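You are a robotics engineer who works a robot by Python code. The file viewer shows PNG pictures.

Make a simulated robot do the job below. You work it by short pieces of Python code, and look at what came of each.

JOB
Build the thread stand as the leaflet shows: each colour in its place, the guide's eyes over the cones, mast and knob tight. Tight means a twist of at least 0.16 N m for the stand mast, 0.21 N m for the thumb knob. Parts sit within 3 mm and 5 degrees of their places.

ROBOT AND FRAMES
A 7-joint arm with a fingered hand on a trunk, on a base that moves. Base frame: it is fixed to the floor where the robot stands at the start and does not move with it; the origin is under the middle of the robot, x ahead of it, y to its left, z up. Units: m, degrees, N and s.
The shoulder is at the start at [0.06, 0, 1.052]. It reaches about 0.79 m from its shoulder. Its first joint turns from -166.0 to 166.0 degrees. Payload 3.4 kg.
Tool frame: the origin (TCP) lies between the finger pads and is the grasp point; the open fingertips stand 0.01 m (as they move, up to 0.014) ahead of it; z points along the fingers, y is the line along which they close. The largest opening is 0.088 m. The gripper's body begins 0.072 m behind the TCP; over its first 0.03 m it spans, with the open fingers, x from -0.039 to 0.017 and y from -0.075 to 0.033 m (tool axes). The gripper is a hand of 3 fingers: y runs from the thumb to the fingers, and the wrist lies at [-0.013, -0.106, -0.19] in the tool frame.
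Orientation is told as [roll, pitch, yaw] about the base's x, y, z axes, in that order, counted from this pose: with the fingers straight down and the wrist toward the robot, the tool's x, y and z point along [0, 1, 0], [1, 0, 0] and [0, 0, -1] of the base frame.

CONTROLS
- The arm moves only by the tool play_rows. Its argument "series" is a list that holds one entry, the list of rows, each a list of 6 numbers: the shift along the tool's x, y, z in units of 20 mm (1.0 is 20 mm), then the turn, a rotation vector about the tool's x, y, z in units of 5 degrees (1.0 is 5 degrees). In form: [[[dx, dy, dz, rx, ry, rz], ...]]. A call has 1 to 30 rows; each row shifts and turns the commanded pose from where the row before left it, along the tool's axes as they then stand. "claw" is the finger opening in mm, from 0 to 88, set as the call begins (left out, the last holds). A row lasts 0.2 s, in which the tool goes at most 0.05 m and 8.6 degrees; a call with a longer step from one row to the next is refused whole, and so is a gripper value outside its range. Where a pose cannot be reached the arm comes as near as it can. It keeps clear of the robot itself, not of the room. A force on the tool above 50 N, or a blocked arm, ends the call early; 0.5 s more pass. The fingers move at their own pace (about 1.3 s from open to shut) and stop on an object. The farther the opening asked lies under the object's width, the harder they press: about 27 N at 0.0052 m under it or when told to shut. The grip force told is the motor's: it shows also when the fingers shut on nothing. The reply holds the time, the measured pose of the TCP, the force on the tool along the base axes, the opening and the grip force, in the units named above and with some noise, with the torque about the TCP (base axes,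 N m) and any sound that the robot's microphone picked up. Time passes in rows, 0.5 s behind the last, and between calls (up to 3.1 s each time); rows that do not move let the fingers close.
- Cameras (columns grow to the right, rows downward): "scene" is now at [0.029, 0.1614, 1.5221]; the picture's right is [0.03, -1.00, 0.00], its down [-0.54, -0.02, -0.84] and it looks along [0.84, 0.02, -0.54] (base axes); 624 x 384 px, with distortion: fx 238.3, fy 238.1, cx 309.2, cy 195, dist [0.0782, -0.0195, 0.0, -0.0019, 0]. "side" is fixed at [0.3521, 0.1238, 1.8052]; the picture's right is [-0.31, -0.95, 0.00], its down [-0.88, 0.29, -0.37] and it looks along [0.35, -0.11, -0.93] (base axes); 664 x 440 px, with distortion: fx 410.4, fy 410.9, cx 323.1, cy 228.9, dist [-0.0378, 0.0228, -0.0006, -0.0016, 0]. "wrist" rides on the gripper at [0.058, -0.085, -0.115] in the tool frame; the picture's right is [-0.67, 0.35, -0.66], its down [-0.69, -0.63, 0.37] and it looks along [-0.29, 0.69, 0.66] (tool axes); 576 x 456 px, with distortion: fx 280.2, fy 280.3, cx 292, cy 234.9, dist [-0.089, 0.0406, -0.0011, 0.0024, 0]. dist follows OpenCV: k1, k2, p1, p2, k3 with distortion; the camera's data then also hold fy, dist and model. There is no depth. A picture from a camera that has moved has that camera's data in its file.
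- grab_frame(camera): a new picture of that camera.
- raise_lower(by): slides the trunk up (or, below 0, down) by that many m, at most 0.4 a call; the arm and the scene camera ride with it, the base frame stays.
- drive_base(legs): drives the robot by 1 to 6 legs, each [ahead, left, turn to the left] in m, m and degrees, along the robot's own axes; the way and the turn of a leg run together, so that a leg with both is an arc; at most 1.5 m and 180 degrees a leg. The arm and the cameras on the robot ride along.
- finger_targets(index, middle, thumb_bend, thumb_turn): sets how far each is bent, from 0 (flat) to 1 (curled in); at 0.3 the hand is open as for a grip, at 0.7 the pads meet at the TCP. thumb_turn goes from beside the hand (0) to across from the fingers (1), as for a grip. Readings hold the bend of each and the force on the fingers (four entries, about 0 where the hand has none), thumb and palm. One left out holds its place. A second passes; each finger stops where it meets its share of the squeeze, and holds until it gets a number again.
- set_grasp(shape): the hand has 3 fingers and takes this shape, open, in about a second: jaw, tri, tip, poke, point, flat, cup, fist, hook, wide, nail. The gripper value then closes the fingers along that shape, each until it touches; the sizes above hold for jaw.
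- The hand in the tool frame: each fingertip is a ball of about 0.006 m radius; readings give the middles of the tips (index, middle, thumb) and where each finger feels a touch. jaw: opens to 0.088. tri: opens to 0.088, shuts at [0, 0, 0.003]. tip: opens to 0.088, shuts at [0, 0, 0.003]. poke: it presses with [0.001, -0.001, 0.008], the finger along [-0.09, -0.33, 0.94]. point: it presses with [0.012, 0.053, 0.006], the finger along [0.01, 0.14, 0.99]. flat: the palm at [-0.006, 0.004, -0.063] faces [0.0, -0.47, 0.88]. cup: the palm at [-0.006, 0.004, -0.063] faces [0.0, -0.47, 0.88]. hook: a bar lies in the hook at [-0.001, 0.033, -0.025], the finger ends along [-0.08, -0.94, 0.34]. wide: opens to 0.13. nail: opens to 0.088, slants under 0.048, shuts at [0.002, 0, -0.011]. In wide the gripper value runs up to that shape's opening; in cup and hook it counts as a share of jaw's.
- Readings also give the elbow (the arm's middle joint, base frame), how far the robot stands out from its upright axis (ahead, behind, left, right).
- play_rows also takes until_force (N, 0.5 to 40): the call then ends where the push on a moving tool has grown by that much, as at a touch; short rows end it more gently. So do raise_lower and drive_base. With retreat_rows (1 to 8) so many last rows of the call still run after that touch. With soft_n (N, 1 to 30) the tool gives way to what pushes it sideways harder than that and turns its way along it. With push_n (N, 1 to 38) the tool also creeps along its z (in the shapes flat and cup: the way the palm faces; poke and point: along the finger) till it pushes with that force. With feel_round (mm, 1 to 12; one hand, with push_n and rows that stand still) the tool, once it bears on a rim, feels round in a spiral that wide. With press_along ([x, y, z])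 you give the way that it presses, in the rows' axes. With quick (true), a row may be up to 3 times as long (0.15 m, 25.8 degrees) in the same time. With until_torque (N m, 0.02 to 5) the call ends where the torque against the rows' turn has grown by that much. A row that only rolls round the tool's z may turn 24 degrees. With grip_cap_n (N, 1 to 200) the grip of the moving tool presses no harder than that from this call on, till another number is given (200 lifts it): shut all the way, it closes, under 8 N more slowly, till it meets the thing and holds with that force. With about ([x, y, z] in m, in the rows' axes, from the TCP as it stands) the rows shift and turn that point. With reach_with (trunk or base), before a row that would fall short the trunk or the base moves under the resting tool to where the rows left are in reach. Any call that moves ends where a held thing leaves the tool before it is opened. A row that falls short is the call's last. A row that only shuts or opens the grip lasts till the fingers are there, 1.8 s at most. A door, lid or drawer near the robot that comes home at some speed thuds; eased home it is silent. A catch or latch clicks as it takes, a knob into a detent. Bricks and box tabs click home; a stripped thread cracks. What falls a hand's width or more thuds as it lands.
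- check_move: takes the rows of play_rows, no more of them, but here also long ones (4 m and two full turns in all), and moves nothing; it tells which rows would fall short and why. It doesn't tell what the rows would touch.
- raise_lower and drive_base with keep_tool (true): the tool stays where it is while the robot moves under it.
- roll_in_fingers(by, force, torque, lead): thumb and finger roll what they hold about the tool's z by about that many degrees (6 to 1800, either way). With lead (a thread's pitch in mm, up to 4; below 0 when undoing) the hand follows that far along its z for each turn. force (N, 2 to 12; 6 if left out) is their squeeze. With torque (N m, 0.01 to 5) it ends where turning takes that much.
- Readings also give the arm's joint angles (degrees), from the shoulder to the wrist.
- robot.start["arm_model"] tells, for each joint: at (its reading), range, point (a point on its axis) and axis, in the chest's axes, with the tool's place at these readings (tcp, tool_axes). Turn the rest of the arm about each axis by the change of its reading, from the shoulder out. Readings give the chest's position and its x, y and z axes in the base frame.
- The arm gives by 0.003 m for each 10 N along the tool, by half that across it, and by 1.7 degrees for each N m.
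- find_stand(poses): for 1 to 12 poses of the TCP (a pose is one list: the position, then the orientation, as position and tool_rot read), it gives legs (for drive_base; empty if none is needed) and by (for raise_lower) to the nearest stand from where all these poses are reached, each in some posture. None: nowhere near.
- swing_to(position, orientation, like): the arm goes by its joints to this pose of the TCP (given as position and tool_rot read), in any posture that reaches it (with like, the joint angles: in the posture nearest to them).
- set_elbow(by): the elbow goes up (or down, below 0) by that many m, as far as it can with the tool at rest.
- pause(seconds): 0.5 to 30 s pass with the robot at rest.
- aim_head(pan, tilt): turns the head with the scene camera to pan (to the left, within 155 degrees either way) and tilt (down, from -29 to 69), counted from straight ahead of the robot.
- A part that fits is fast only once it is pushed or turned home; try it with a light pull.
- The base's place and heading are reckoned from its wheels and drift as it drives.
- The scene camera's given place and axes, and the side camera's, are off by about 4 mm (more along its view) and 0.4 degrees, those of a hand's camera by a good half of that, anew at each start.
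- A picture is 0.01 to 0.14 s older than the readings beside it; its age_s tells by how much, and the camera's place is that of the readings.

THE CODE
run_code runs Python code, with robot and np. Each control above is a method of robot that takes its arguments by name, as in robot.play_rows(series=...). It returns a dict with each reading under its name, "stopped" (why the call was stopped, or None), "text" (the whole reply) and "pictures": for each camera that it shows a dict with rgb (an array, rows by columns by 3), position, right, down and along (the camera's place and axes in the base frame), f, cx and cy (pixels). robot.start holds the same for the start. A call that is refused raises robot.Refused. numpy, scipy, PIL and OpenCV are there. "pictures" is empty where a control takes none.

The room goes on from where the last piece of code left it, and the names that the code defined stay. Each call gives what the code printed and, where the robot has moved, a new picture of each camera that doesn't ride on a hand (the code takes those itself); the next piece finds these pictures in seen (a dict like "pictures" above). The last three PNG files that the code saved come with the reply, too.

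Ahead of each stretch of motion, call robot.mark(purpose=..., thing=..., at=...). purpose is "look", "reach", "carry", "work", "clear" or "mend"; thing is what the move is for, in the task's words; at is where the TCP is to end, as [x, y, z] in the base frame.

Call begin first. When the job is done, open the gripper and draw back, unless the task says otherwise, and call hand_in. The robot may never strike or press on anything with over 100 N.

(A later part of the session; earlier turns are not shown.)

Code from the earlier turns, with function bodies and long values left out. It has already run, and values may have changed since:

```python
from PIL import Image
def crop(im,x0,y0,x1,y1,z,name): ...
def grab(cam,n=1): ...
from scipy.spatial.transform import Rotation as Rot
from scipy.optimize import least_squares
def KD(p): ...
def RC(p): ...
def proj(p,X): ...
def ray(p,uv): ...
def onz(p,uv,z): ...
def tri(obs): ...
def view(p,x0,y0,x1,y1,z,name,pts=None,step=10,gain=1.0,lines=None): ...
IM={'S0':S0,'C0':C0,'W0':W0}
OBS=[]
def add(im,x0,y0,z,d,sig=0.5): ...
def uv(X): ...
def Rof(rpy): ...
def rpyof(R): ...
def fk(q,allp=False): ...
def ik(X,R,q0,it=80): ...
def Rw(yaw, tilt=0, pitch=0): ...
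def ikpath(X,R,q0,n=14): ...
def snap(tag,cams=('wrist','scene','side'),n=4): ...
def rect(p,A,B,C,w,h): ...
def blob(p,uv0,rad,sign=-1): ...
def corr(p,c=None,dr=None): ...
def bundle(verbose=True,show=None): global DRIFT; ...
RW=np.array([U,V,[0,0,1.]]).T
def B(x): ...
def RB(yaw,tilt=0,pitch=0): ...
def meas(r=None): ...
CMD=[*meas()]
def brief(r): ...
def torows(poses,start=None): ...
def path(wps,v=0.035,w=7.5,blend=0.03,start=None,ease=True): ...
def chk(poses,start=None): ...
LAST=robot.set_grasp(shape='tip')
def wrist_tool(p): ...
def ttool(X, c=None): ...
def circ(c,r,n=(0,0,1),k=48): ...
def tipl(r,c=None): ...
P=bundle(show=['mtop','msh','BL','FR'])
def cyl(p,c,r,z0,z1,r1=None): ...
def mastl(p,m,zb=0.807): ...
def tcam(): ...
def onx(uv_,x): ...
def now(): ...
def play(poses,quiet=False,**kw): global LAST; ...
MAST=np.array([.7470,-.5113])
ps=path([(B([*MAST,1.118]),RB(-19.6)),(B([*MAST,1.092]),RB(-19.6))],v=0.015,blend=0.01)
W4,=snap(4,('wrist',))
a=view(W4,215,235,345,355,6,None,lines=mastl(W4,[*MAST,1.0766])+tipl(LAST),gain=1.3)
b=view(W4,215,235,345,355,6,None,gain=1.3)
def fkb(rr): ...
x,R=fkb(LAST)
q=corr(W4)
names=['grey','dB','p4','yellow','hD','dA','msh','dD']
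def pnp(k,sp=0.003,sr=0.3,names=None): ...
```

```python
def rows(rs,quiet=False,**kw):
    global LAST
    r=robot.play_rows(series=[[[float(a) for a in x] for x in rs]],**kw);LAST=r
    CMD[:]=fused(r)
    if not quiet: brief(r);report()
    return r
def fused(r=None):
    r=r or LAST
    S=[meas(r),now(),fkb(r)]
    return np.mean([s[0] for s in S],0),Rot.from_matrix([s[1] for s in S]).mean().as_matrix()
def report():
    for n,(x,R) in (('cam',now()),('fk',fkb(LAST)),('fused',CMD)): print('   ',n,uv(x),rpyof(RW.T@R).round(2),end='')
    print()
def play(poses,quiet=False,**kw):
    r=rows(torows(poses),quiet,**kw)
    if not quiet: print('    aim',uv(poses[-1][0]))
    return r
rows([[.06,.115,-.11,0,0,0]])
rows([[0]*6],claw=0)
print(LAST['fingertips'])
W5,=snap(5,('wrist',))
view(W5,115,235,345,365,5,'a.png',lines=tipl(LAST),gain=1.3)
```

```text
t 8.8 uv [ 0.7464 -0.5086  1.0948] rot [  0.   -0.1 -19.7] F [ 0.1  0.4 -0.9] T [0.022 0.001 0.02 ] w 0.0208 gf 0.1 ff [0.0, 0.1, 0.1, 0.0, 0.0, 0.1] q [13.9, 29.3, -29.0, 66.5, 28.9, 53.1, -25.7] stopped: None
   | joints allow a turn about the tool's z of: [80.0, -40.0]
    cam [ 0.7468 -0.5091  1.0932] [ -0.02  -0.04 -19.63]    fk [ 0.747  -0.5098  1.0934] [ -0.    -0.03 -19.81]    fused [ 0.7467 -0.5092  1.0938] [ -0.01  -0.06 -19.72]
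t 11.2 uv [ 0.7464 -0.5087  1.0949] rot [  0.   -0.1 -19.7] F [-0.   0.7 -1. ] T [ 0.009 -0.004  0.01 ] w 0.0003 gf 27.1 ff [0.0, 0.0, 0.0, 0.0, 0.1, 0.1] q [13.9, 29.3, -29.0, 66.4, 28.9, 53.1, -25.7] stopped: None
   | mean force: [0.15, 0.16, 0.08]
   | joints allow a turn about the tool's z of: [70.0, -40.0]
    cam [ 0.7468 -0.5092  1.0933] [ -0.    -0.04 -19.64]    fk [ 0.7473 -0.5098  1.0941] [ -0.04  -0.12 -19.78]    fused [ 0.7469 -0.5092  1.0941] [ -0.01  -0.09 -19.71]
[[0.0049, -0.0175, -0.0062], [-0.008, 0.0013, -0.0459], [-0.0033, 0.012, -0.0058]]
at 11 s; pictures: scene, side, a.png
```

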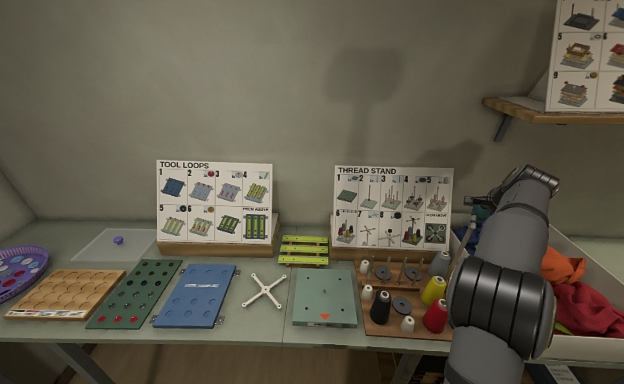

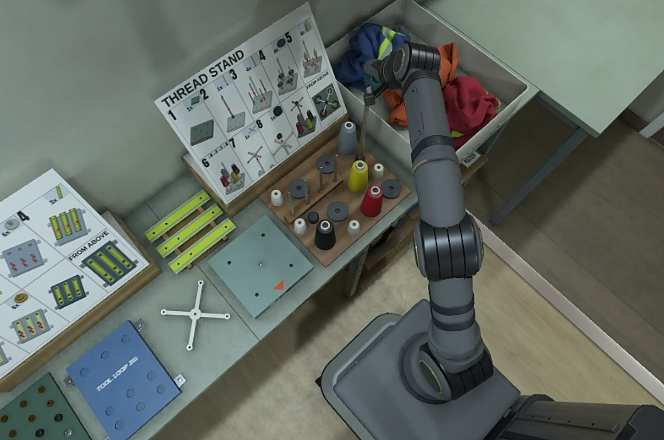

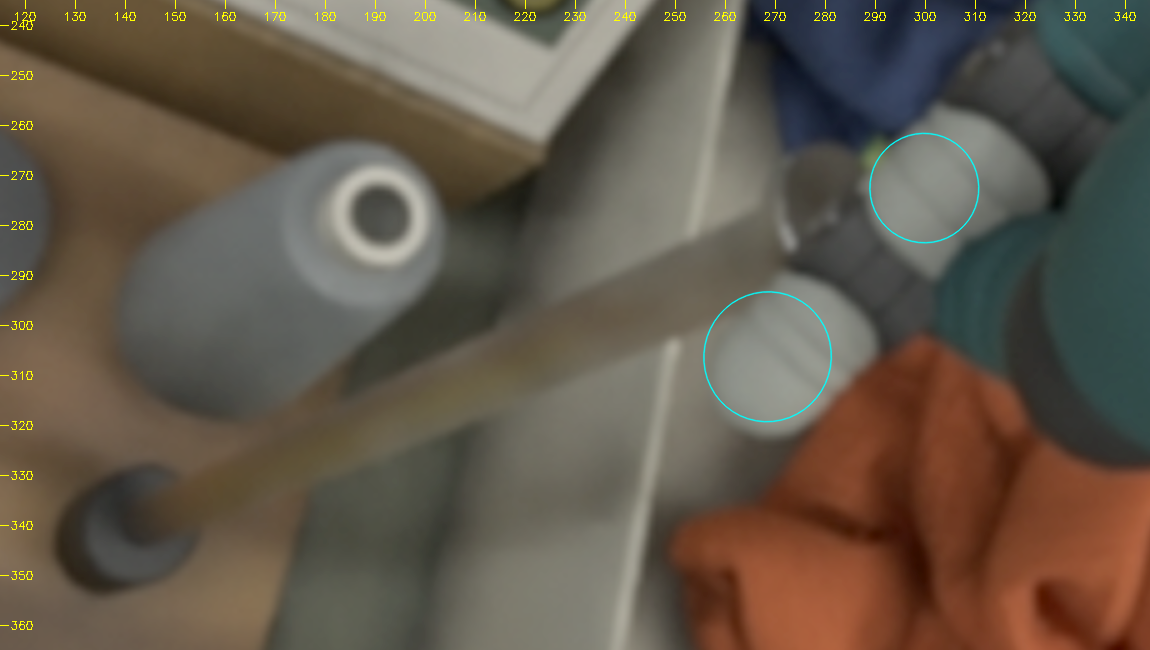

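```python
W6,C6,S6=snap(6,n=6)
view(W6,115,215,365,365,5,'a.png',lines=mastl(W6,[*MAST,1.0766]),gain=1.4)
a=view(S6,335,55,405,175,8,None,lines=mastl(S6,[*MAST,1.0766]),gain=1.4);b=view(S6,335,55,405,175,8,None,gain=1.4)
Image.fromarray(np.hstack([a,b])).save('b.png')
a=view(C6,435,185,505,305,8,None,lines=mastl(C6,[*MAST,1.0766]),gain=1.4);b=view(C6,435,185,505,305,8,None,gain=1.4)
Image.fromarray(np.hstack([a,b])).save('c.png');print(LAST['text'])
```

```text
clock: 11.2
position: [0.8894, -0.1578, 1.0949]
tool_rot: [0.0, -0.1, 4.5]
ft_force: [-0.3, 0.6, -1.0]
mean force: [0.15, 0.16, 0.08]
ft_torque: [0.01, 0.0, 0.01]
gripper_width: 0.0003
gripper_force: 27.1
shape: tip
bend: [0.78, 0.98, 0.84, 1.0]
finger forces: [0.0, 0.0, 0.0, 0.0, 0.1, 0.1]
fingertips: [[0.0049, -0.0175, -0.0062], [-0.008, 0.0013, -0.0459], [-0.0033, 0.012, -0.0058]]
joint angles: [13.9, 29.3, -29.0, 66.4, 28.9, 53.1, -25.7]
elbow: [0.4813, -0.1044, 1.2648]
joints allow a turn about the tool's z of: [70.0, -40.0]
trunk travel left (down, up): [-0.525, 0.065]
robot x, y, heading: [0.2688, -0.1405, 24.1]
stands out: [0.59, 0.269, 0.277, 0.314]
chest position: [0.2738, -0.1381, 1.0514]
chest axes: [[0.9105, 0.4134, 0.0001], [-0.4134, 0.9105, -0.0002], [-0.0002, 0.0001, 1.0]]
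head pan, tilt: [1.7, 33.0]
at 11 s; pictures: a.png, b.png, c.png
```

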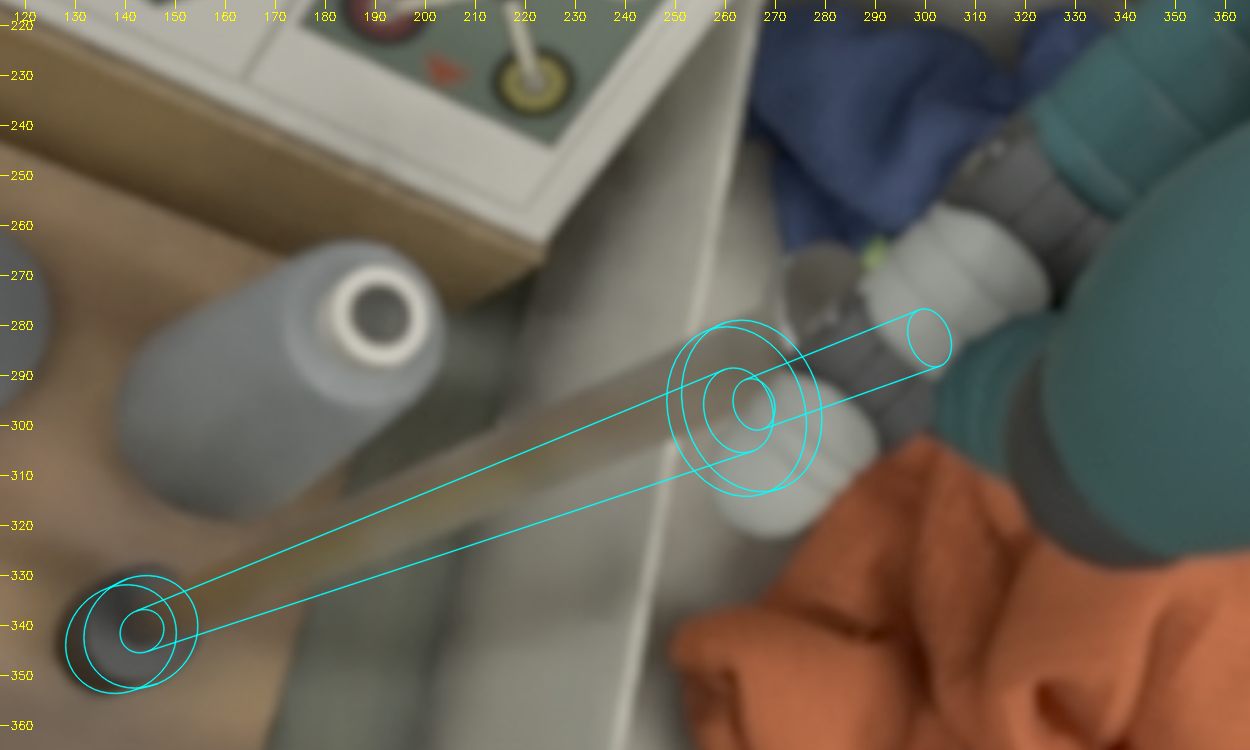

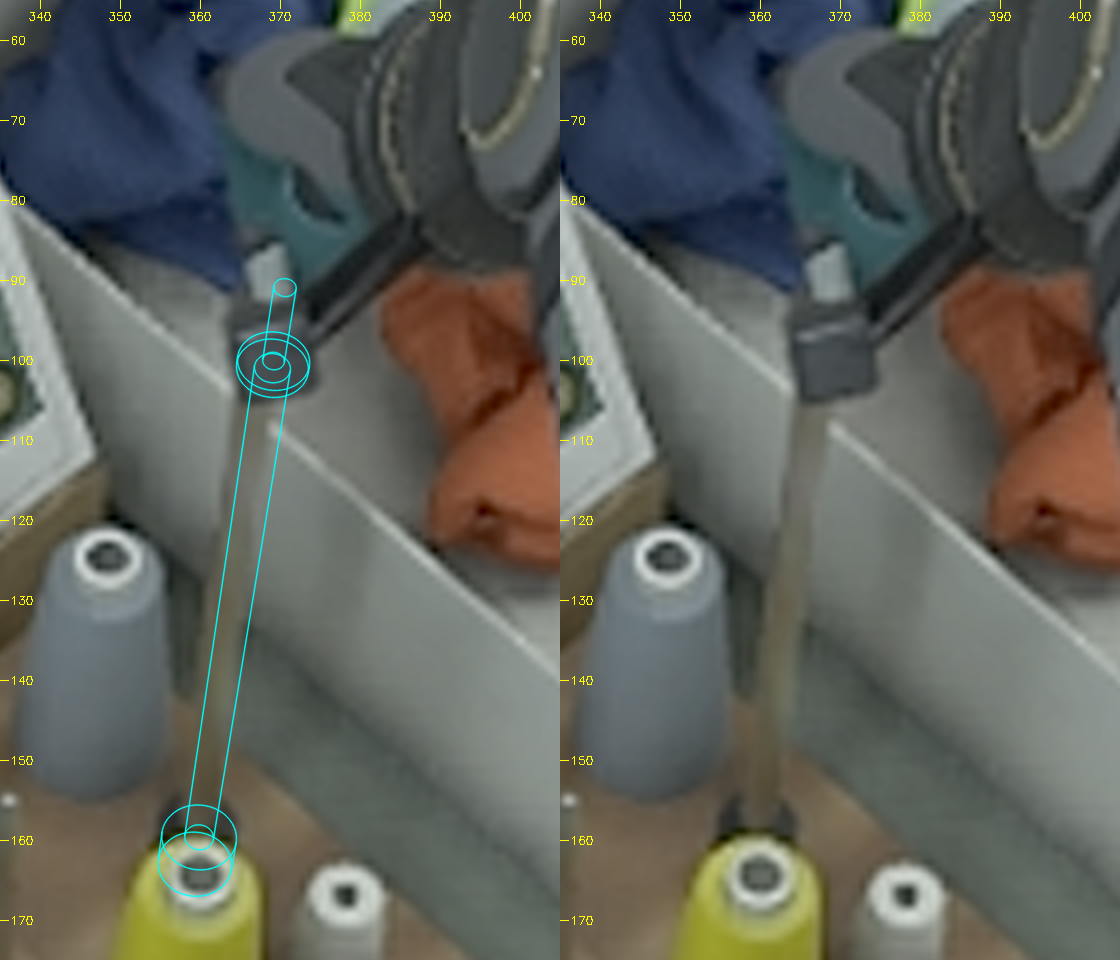

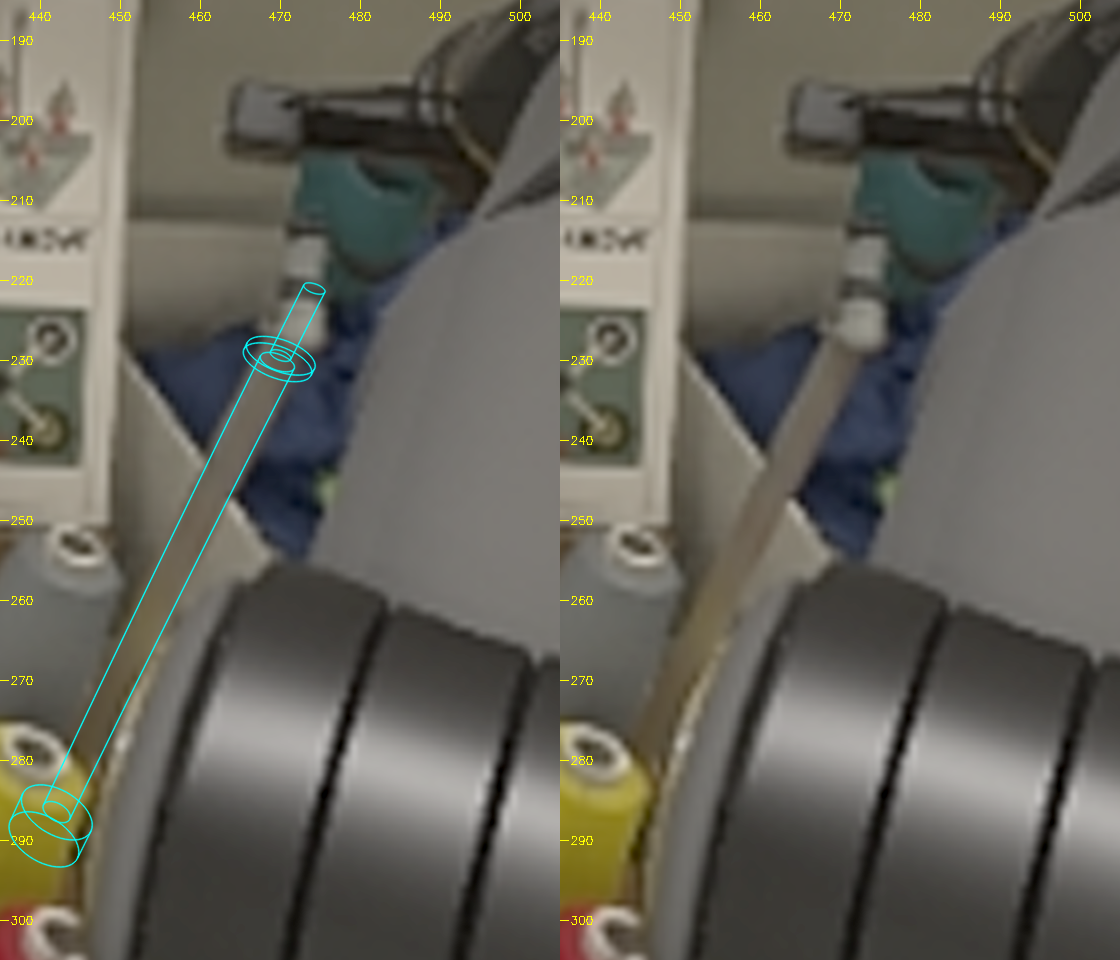

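```python
def rodl(p,a,b,r,ends=True,r1=None):
    q=corr(p) if 'cam' in p and not p.get('done') else p
    a=np.array(a);b=np.array(b);r1=r if r1 is None else r1
    n=np.cross(b-a,a-q['position']);n/=np.linalg.norm(n)
    L=[proj(q,np.linspace(a+s*r*n,b+s*r1*n,14)) for s in(1,-1)]
    if ends: L+=[proj(q,circ(a,r,b-a)),proj(q,circ(b,r1,b-a))]
    return L
def mast3(p,f,d):
    d=d/np.linalg.norm(d)
    return rodl(p,f,f+.018*d,.013)+rodl(p,f+.018*d,f+.268*d,.005,False)+rodl(p,f+.268*d,f+.27*d,.010)+rodl(p,f+.27*d,f+.298*d,.003)
def linefit(obs,z0,z1,x0):
    # obs: (picture, pixel on the centre line); returns the line's points at z0 and z1
    def f(x):
        a=B([x[0],x[1],z0]);b=B([x[2],x[3],z1]);r=[]
        for p,u in obs:
            q=corr(p);d=ray(q,u);n=np.cross(b-a,d);n/=np.linalg.norm(n);r.append(n@(a-q['position'])*1000)
        return np.r_[r,(x[:2]-x0[:2])/0.002]
    s=least_squares(f,x0,x_scale=.001);print(s.fun.round(1));return s.x
ob=[(W6,(115+700/5,215+373/5)),(W6,(115+400/5,215+510/5)),(W6,(115+200/5,215+600/5)),(S6,(335+252/8,55+420/8)),(S6,(335+205/8,55+780/8)),(C6,(435+275/8,185+365/8)),(C6,(435+165/8,185+585/8))]
x=linefit(ob,.807,1.0766,np.r_[MAST,MAST]);print(x,x[2:]-MAST)
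f=B([x[0],x[1],.807]);d=B([x[2],x[3],1.0766])-f
top=f+d/np.linalg.norm(d)*.298
print('stud top in tool',CMD[1].T@(top-CMD[0]),'upright',CMD[1].T@(B([*MAST,1.1045])-CMD[0]))
a=view(W6,235,235,345,335,7,None,lines=mast3(W6,f,d)+tipl(LAST),gain=1.4);b=view(W6,235,235,345,335,7,None,gain=1.4)
Image.fromarray(np.hstack([a,b])).save('a.png')
```

```text
[-0.8 -0.5 -0.4  1.2  0.4  0.  -0.1  0.1  0.1]
[ 0.7472 -0.5111  0.7666 -0.5272] [ 0.0196 -0.0159]
stud top in tool [-0.0111  0.027  -0.0096] upright [-0.0019  0.0009 -0.0104]
at 11 s; pictures: a.png
```

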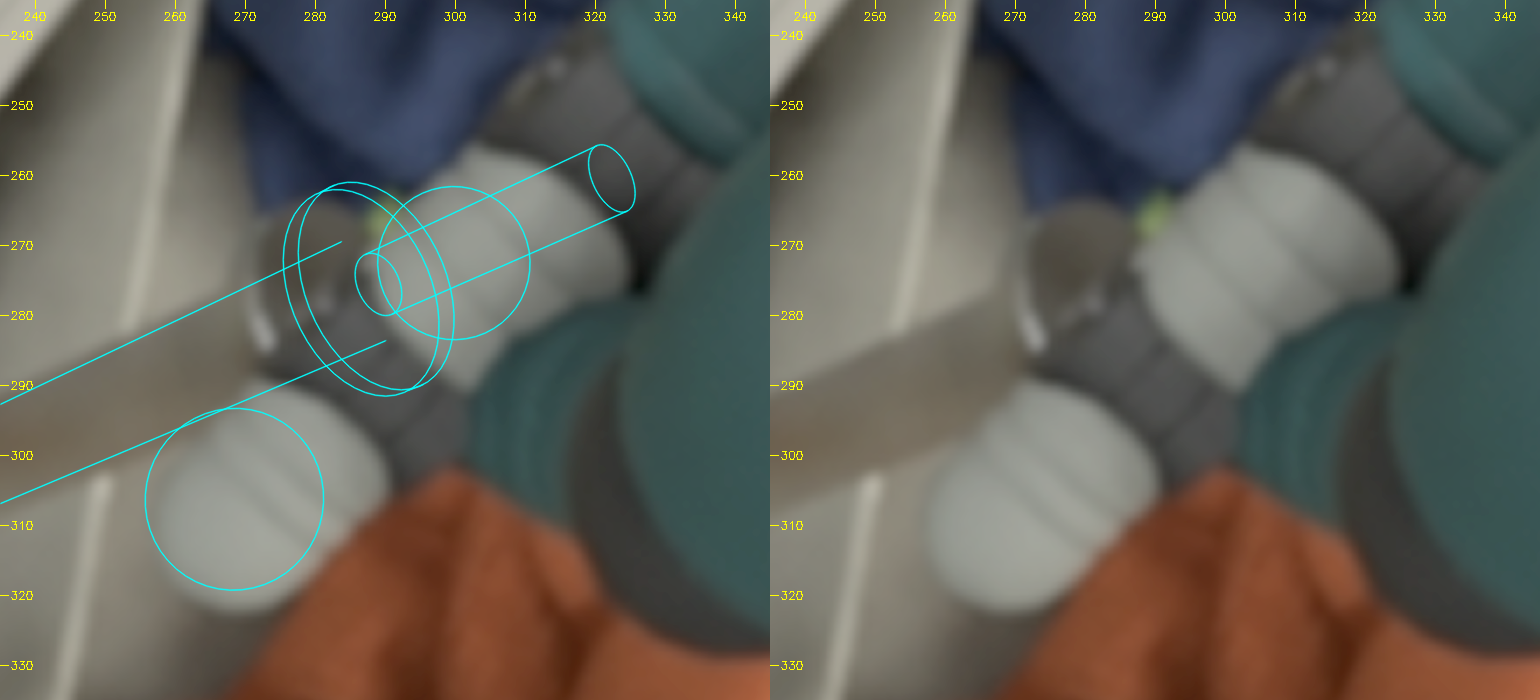

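```python
c=onz(corr(W6),(284,278.5),1.0775);lean=(uv(c)[:2]-MAST)*(.292/.27);print(lean)
back=-lean*(1+0.003/np.linalg.norm(lean))
x0,R=CMD
x1=x0+B([*back,0]);x2=x1+B([0.002,-0.001,0.026])
robot.mark(purpose='mend',thing='stand mast',at=x2.round(3).tolist())
ps=path([(x1,R)],v=0.0035)+path([(x2,R)],v=0.012,start=(x1,R))
play(ps)
W7,C7,S7=snap(7,n=3)
view(W7,115,215,365,365,5,'a.png',lines=mastl(W7,[*MAST,1.0766]),gain=1.4)
```

```text
[ 0.0162 -0.0118]
t 14.4 uv [ 0.7294 -0.4963  1.1185] rot [  0.   -0.1 -19.7] F [-0.1 -0.3  0.3] T [-0.013 -0.005  0.   ] w 0.0003 gf 27.5 ff [0.1, 0.0, 0.0, 0.1, 0.0, 0.1] q [11.8, 24.3, -30.0, 68.9, 26.1, 55.1, -24.0] stopped: None
   | joints allow a turn about the tool's z of: [80.0, -50.0]
    cam [ 0.7299 -0.4981  1.1186] [ -0.07  -0.14 -19.71]    fk [ 0.7307 -0.4983  1.1191] [  0.02  -0.08 -19.91]    fused [ 0.73   -0.4976  1.1187] [ -0.02  -0.11 -19.78]
    aim [ 0.7302 -0.4967  1.1201]
at 14 s; pictures: scene, side, a.png
```

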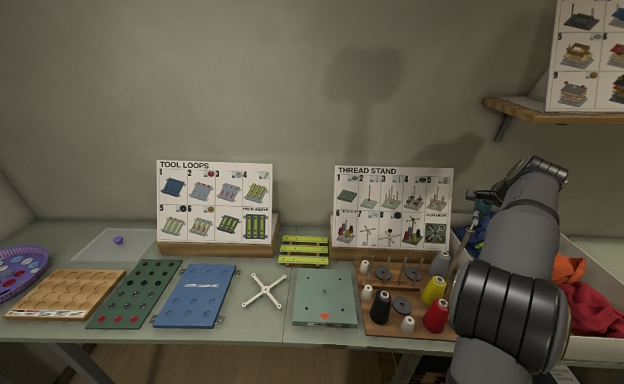

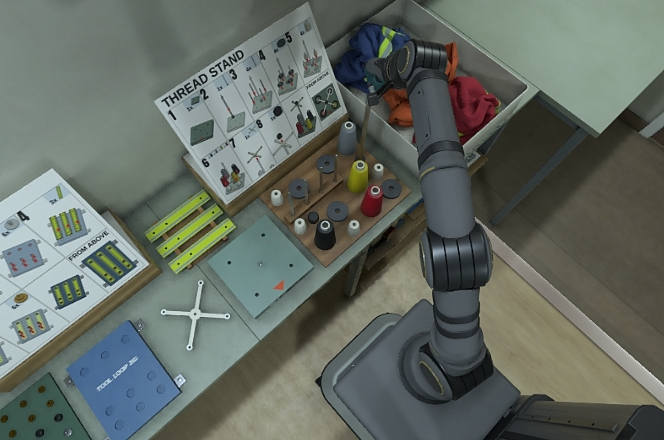

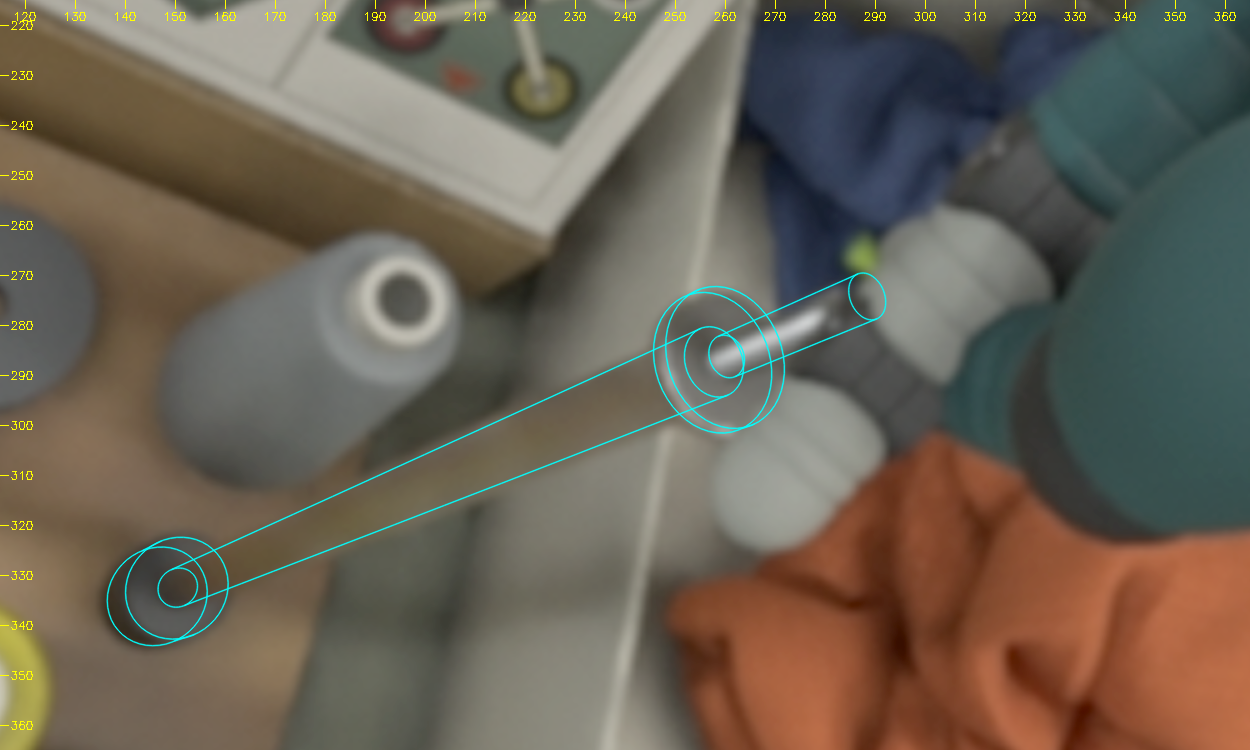

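```python
Rm=RB(-19.7)
off=-(Rm@np.array([-0.0012,0,0]))
robot.mark(purpose='mend',thing='stand mast',at=(B([*MAST,1.062])+off).round(3).tolist())
play(path([(B([*MAST,1.128])+off,Rm)],v=0.02),quiet=True)
LAST=robot.set_grasp(shape='jaw');CMD[:]=fused();brief(LAST);report()
W8,=snap(8,('wrist',),n=3)
view(W8,115,215,365,365,5,'a.png',lines=mastl(W8,[*MAST,1.0766])+tipl(LAST),gain=1.4)
```

```text
t 16.5 uv [ 0.7475 -0.5093  1.1288] rot [  0.    0.  -19.7] F [-0.1 -0.5  1.1] T [-0.003 -0.031  0.01 ] w 0.079 gf 0.0 ff [0.1, 0.1, 0.0, 0.1, 0.0, 0.1] q [15.6, 31.0, -29.2, 57.3, 28.3, 60.3, -22.9] stopped: None
    cam [ 0.7475 -0.5108  1.1289] [ -0.08   0.04 -19.76]    fk [ 0.7489 -0.5101  1.1286] [  0.12   0.06 -19.88]    fused [ 0.7479 -0.5101  1.1288] [  0.01   0.03 -19.78]
at 17 s; pictures: scene, side, a.png
```

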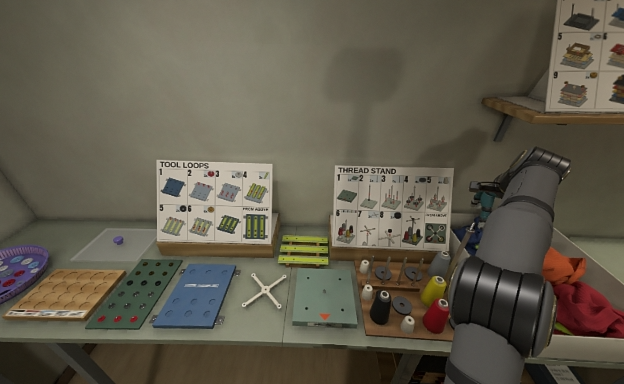

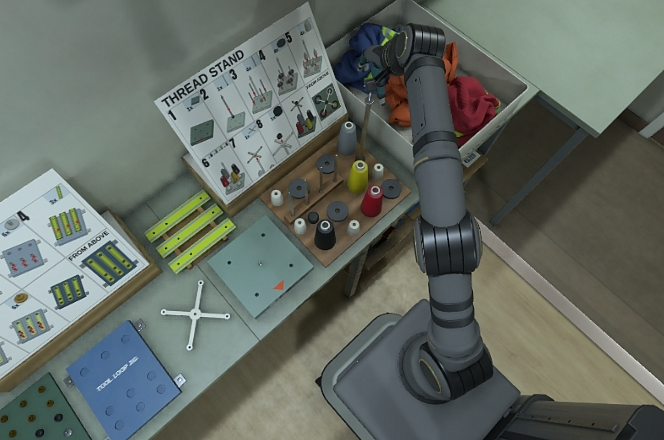

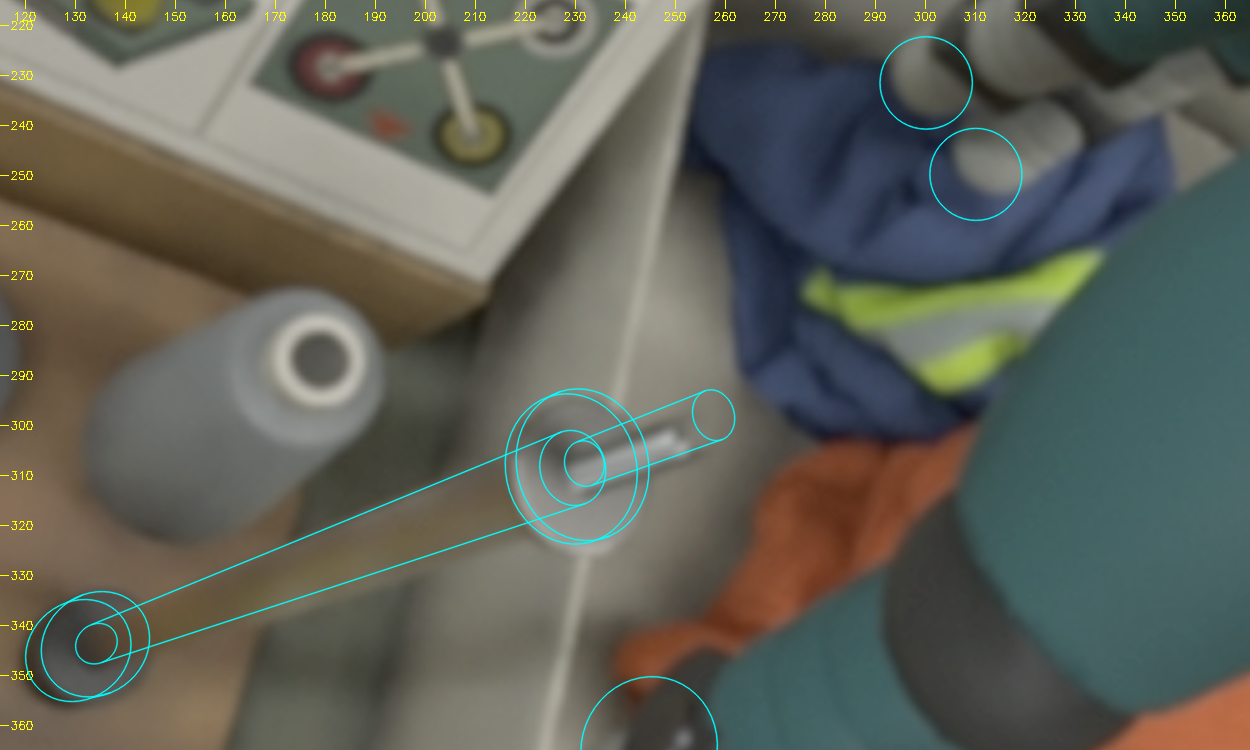

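```python
def intool(px,z):
    q=tcam();d=ray(q,px);return q['position']+d*(z-q['position'][2])/d[2]
c=intool((231.5,310),0.0522);print(c)
tgt=CMD[0]+CMD[1]@(c-np.array([-0.0012,0,-0.0146]))
print(uv(tgt))
mid=tgt+[0,0,0.04]
play(path([(mid,Rm),(tgt,Rm)],v=0.02,blend=0.01),claw=36)
W9,=snap(9,('wrist',),n=3)
mm=uv(CMD[0]+CMD[1]@np.array([-0.0012,0,-0.0146]))
a=view(W9,225,225,365,355,5.5,None,lines=mastl(W9,mm)+tipl(LAST),gain=1.4);b=view(W9,225,225,365,355,5.5,None,gain=1.4)
Image.fromarray(np.hstack([a,b])).save('a.png');print(LAST['fingertips'])
```

```text
[-0.0012 -0.0018  0.0522]
[ 0.7462 -0.5095  1.062 ]
t 18.3 uv [ 0.7458 -0.5109  1.0617] rot [  0.    0.  -19.7] F [0.5 0.1 0.1] T [-0.012 -0.027  0.   ] w 0.0351 gf 0.1 ff [0.0, 0.0, 0.0, 0.0, 0.1, 0.0] q [14.5, 29.4, -27.1, 71.9, 29.6, 47.7, -27.8] stopped: None
   | joints allow a turn about the tool's z of: [80.0, -50.0]
    cam [ 0.7463 -0.5114  1.0613] [ -0.08   0.05 -19.72]    fk [ 0.7468 -0.5113  1.0615] [  0.08   0.07 -19.85]    fused [ 0.7463 -0.5112  1.0615] [  0.     0.04 -19.76]
    aim [ 0.7462 -0.5095  1.062 ]
[[0.005, 0.0229, 0.0032], [-0.009, 0.0238, 0.0028], [0.0001, -0.0244, 0.0023]]
at 18 s; pictures: scene, side, a.png
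```

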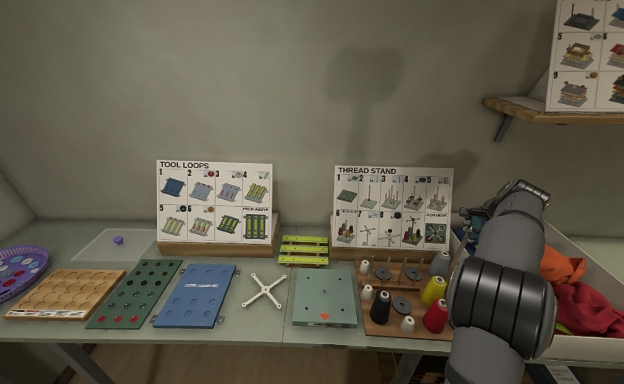

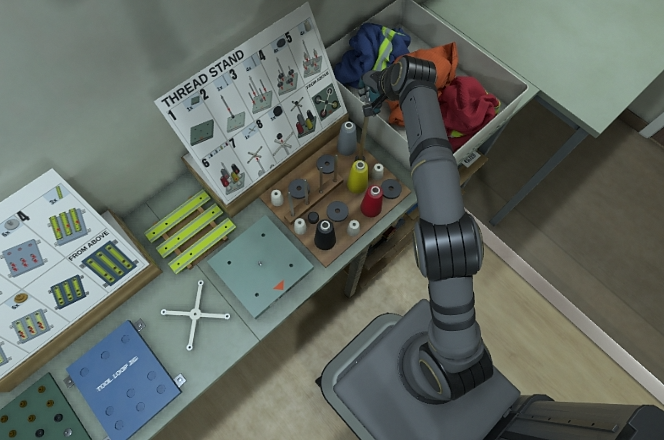

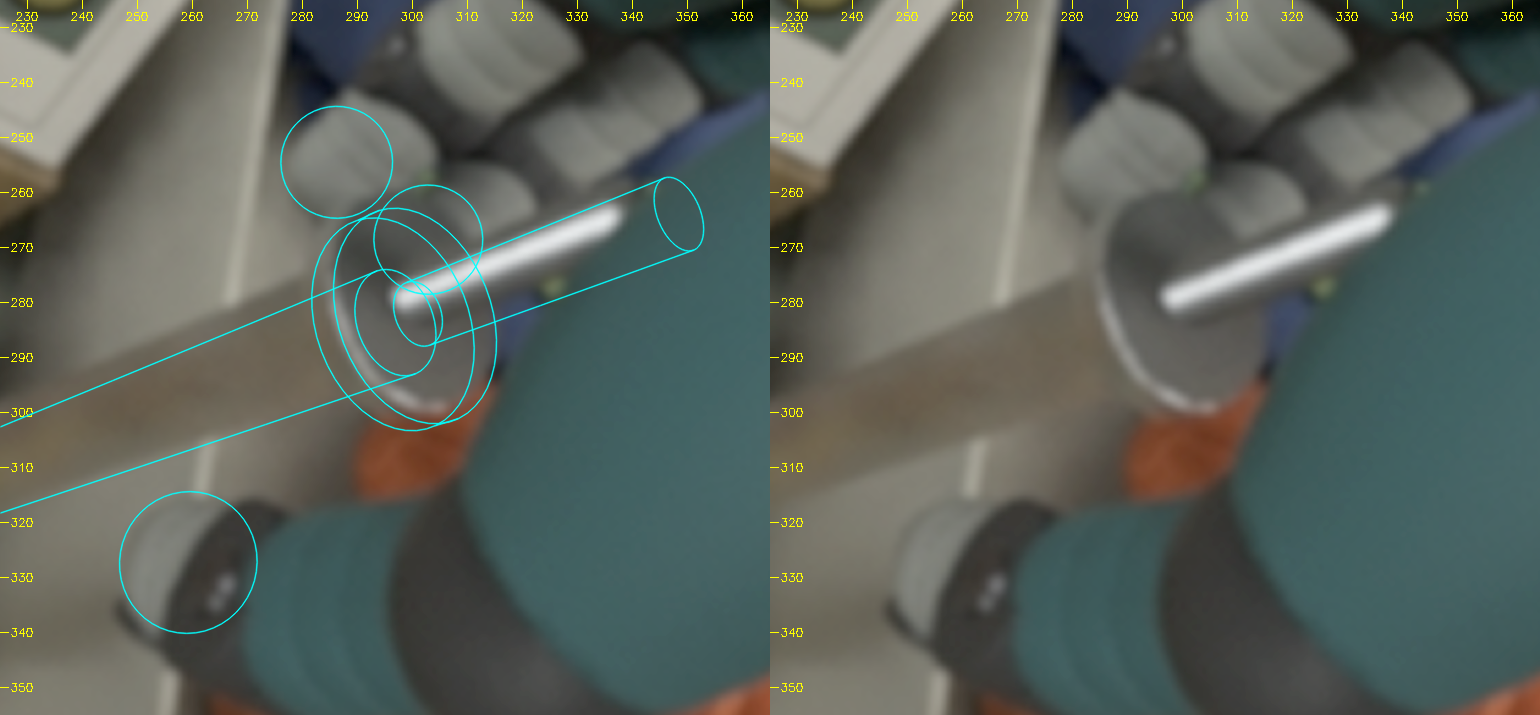

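```python
rows([[.07,.02,0,0,0,0],[0]*6,[0]*6,[0]*6],claw=0,grip_cap_n=10)
W10,=snap(10,('wrist',),n=3)
mm=uv(CMD[0]+CMD[1]@np.array([-0.0012,0,-0.0146]))
view(W10,115,225,365,375,5,'a.png',lines=mastl(W10,mm),gain=1.4);print(LAST['fingertips'],LAST['bend'])
```

```text
t 19.8 uv [ 0.7469 -0.5101  1.0607] rot [  0.    0.  -19.7] F [-0.5 -1.   0.4] T [-0.027  0.012  0.01 ] w 0.0045 gf 0.4 ff [1.0, 0.4, 0.0, 0.0, 1.3, 0.1] q [14.3, 29.4, -27.2, 71.9, 29.5, 47.7, -27.6] stopped: None
   | mean force: [0.04, 0.07, 0.1]
   | touch: [[0.0029, 0.0051, 0.0042], [-0.0046, 0.0042, 0.0034], [0.0002, -0.0055, 0.0038]]
   | joints allow a turn about the tool's z of: [80.0, -50.0]
    cam [ 0.7475 -0.5107  1.0614] [ -0.09   0.04 -19.7 ]    fk [ 0.7472 -0.5104  1.0617] [  0.06   0.1  -19.88]    fused [ 0.7472 -0.5104  1.0613] [ -0.01   0.04 -19.76]
[[0.0053, 0.0082, 0.0048], [-0.0095, 0.0063, 0.0031], [0.0004, -0.0122, 0.0025]] [0.66, 0.69, 0.66, 1.0]
at 20 s; pictures: scene, side, a.png
```

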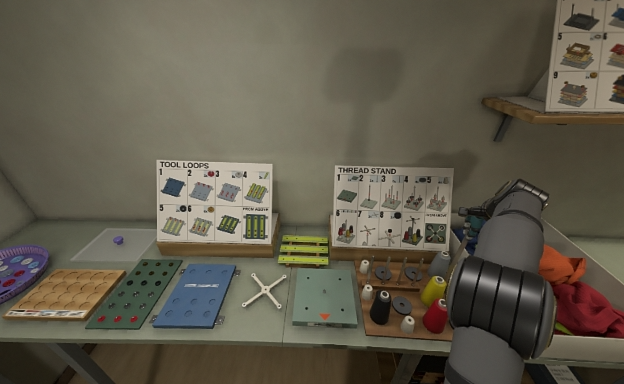

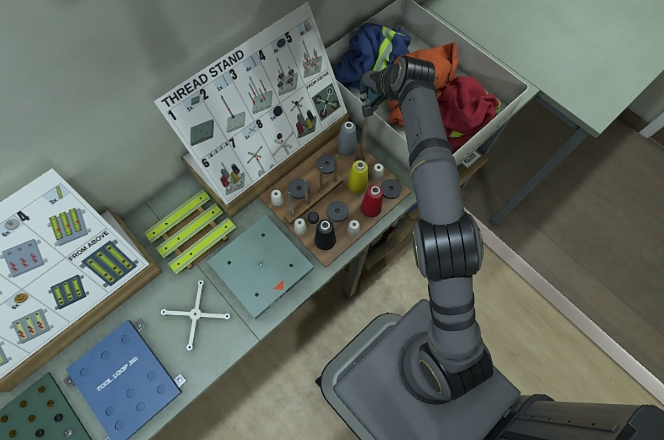

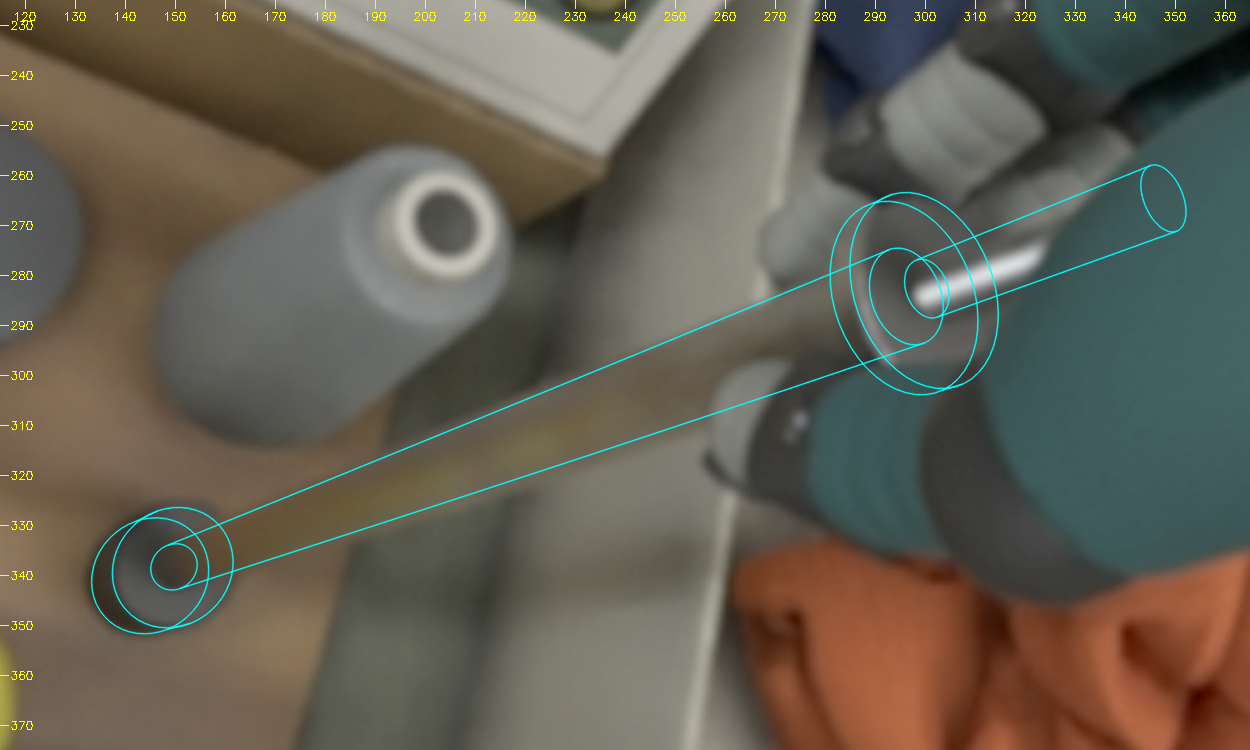

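```python
LAST=robot.pause(seconds=0.5);brief(LAST);print(LAST['fingertips'],LAST['bend'])
F0=np.array(LAST['mean force']);print(F0)
CMD[:]=fused()
H=np.mean([uv(P[k]) for k in('BL','BR','FL','FR')],0);print(H)
wps=[(B([.746,-.5104,1.115]),RB(-19.7)),(B([.700,-.513,1.195]),RB(-21)),(B([.690,-.44,1.205]),RB(-18)),(B([.692,-.22,1.205]),RB(20)),(B([H[0],H[1],1.17]),RB(45)),(B([H[0],H[1],1.115]),RB(50))]
ps=path(wps,v=0.025,blend=0.025);chk(ps)
for x,R in ps: print(uv(x).round(3),end=' ')
```

```text
t 20.3 uv [ 0.747  -0.5101  1.0602] rot [  0.    0.1 -19.8] F [-0.1  0.3 -0.7] T [-0.022 -0.001 -0.05 ] w 0.0044 gf 6.5 ff [5.2, 1.1, 0.0, 0.0, 6.6, 0.1] q [14.3, 29.4, -27.1, 72.0, 29.5, 47.6, -27.6] stopped: None
   | mean force: [0.28, 0.02, 0.57]
   | touch: [[0.0043, 0.0054, 0.0043], [-0.0049, 0.0026, 0.0038], [0.0, -0.0052, 0.0023]]
[[0.0055, 0.0083, 0.0041], [-0.0088, 0.006, 0.003], [0.0002, -0.0101, 0.0023]] [0.68, 0.7, 0.67, 1.0]
[0.28 0.02 0.57]
[ 0.7008 -0.1158  0.827 ]
26 every row is in reach
fingertips at the last pose, as now bent (base frame): [[0.681, 0.193, 1.113], [0.694, 0.187, 1.114], [0.681, 0.174, 1.115]]
[ 0.747 -0.51   1.073] [ 0.746 -0.51   1.097] [ 0.741 -0.511  1.12 ] [ 0.731 -0.511  1.142] [ 0.718 -0.512  1.163] [ 0.707 -0.511  1.183] [ 0.699 -0.499  1.195] [ 0.695 -0.477  1.2  ] [ 0.692 -0.453  1.203] [ 0.69  -0.429  1.205] [ 0.69  -0.405  1.205] [ 0.691 -0.38   1.205] [ 0.691 -0.356  1.205] [ 0.691 -0.332  1.205] [ 0.691 -0.307  1.205] [ 0.691 -0.283  1.205] [ 0.692 -0.258  1.205] [ 0.692 -0.234  1.204] [ 0.693 -0.21   1.201] [ 0.695 -0.187  1.194] [ 0.697 -0.164  1.186] [ 0.699 -0.141  1.178] [ 0.7   -0.124  1.167] [ 0.701 -0.116  1.148] [ 0.701 -0.116  1.124] [ 0.701 -0.116  1.115]
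at 20 s; pictures: scene, side
```

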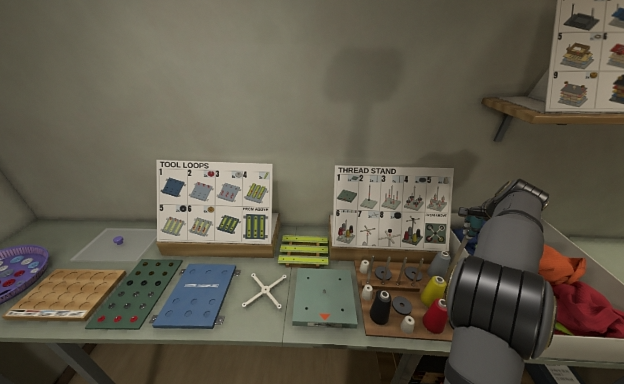

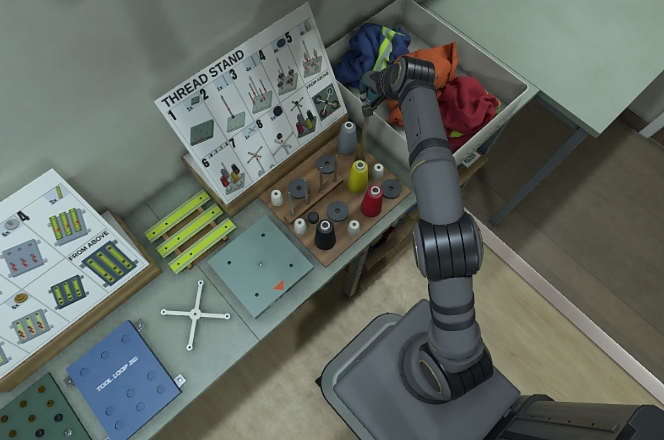

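```python
robot.mark(purpose='carry',thing='stand mast',at=B([H[0],H[1],1.09]).round(3).tolist())
x0=CMD[0].copy()
play([(x0+[0,0,z],CMD[1]) for z in(0.003,0.012,0.026,0.036)])
W11,=snap(11,('wrist',),n=3)
mm=uv(CMD[0]+CMD[1]@np.array([-0.0012,0,-0.0146]))
view(W11,115,225,365,375,5,'a.png',lines=mastl(W11,mm,mm[2]-.2696),gain=1.4);print(LAST['fingertips'],LAST['bend'])
```

```text
t 21.7 uv [ 0.7464 -0.508   1.0965] rot [  0.    0.  -19.8] F [ 0.5  0.1 -0.8] T [ 0.001 -0.022  0.03 ] w 0.0038 gf 10.5 ff [7.9, 2.2, 0.1, 0.0, 9.2, 0.0] q [14.5, 29.2, -28.0, 65.7, 27.9, 53.7, -24.8] stopped: None
   | touch: [[0.0036, 0.005, 0.0041], [-0.0043, 0.0031, 0.0018], [0.0001, -0.0044, 0.0019]]
   | joints allow a turn about the tool's z of: [70.0, -40.0]
    cam [ 0.7469 -0.508   1.0957] [ -0.03   0.03 -19.77]    fk [ 0.7475 -0.5087  1.0969] [  0.04   0.08 -19.87]    fused [ 0.7469 -0.5082  1.0964] [  0.     0.04 -19.82]
    aim [ 0.7473 -0.5103  1.0967]
[[0.0055, 0.0083, 0.0041], [-0.0089, 0.0049, 0.0019], [0.0001, -0.0086, 0.0029]] [0.68, 0.71, 0.67, 1.0]
at 22 s; pictures: scene, side, a.png
```

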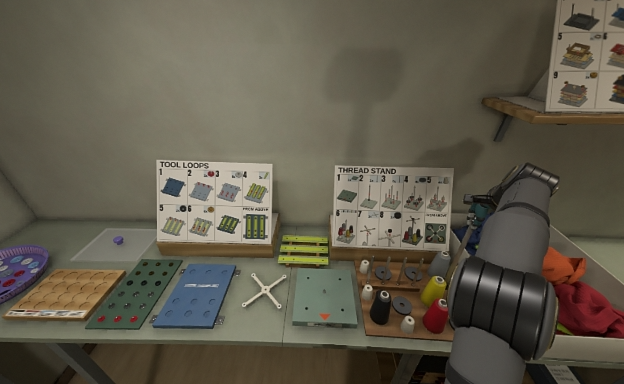

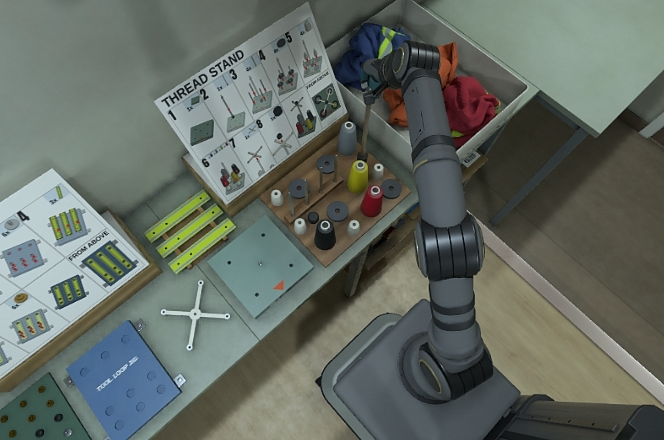

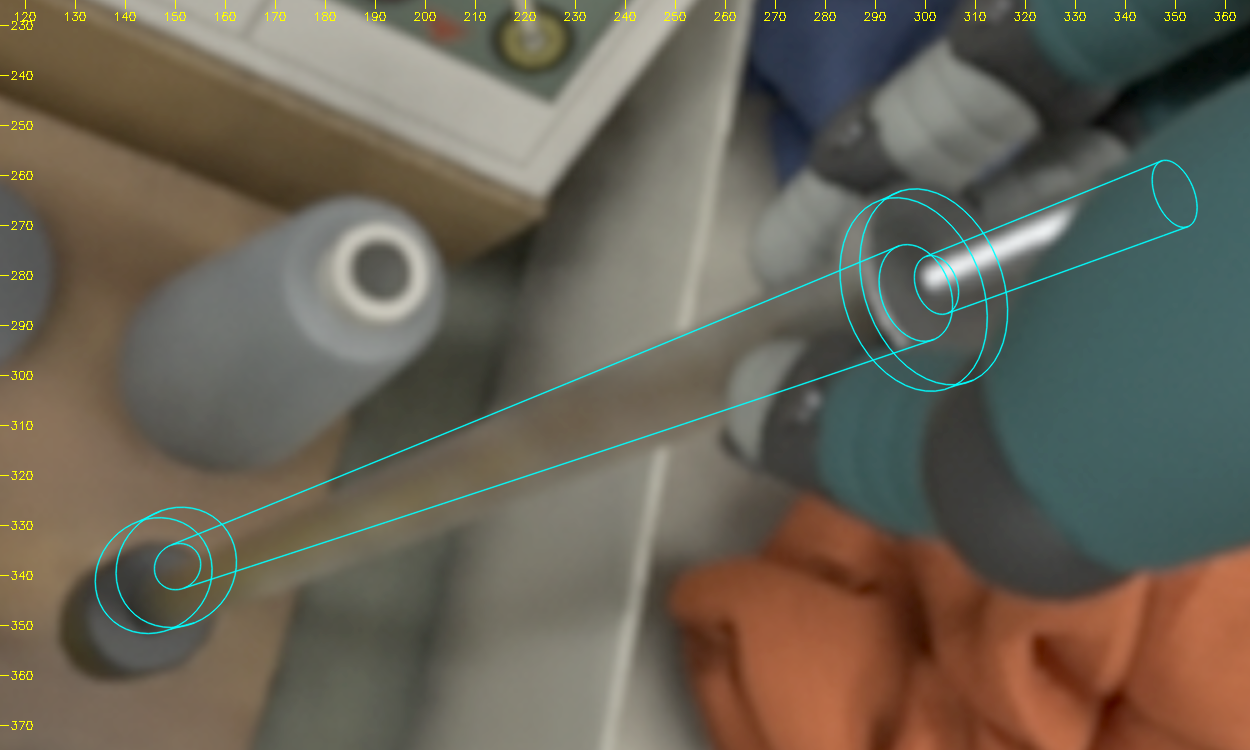

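```python
ft=intool((145,346.5),0.236);cl=intool((303.3,281.5),-0.0146);print(ft,cl)
dm=(ft-cl)/np.linalg.norm(ft-cl);print(dm,np.degrees(np.arccos(dm[2])))
def align(d):
    # rotation taking tool vector d onto tool z
    ax=np.cross(d,[0,0,1.]);return Rot.from_rotvec(ax/np.linalg.norm(ax)*np.arccos(d[2])).as_matrix()
A=align(dm)
g=cl+dm*0.0146
def mp(x,yaw): R=RB(yaw)@A;return (B(x)-R@g,R)
wps=[mp([.742,-.511,1.125],-19.7),mp([.704,-.514,1.197],-21),mp([.692,-.44,1.207],-18),mp([.692,-.22,1.207],20),mp([H[0],H[1],1.17],45),mp([H[0],H[1],1.118],50)]
ps=path(wps,v=0.022,blend=0.025);chk(ps)
```

```text
[-0.002  -0.0099  0.236 ] [-0.0023  0.0014 -0.0146]
[ 0.0012 -0.045   0.999 ] 2.5779794601086996
28 every row is in reach
fingertips at the last pose, as now bent (base frame): [[0.68, 0.19, 1.117], [0.693, 0.183, 1.119], [0.681, 0.172, 1.118]]
at 22 s; pictures: scene, side
```

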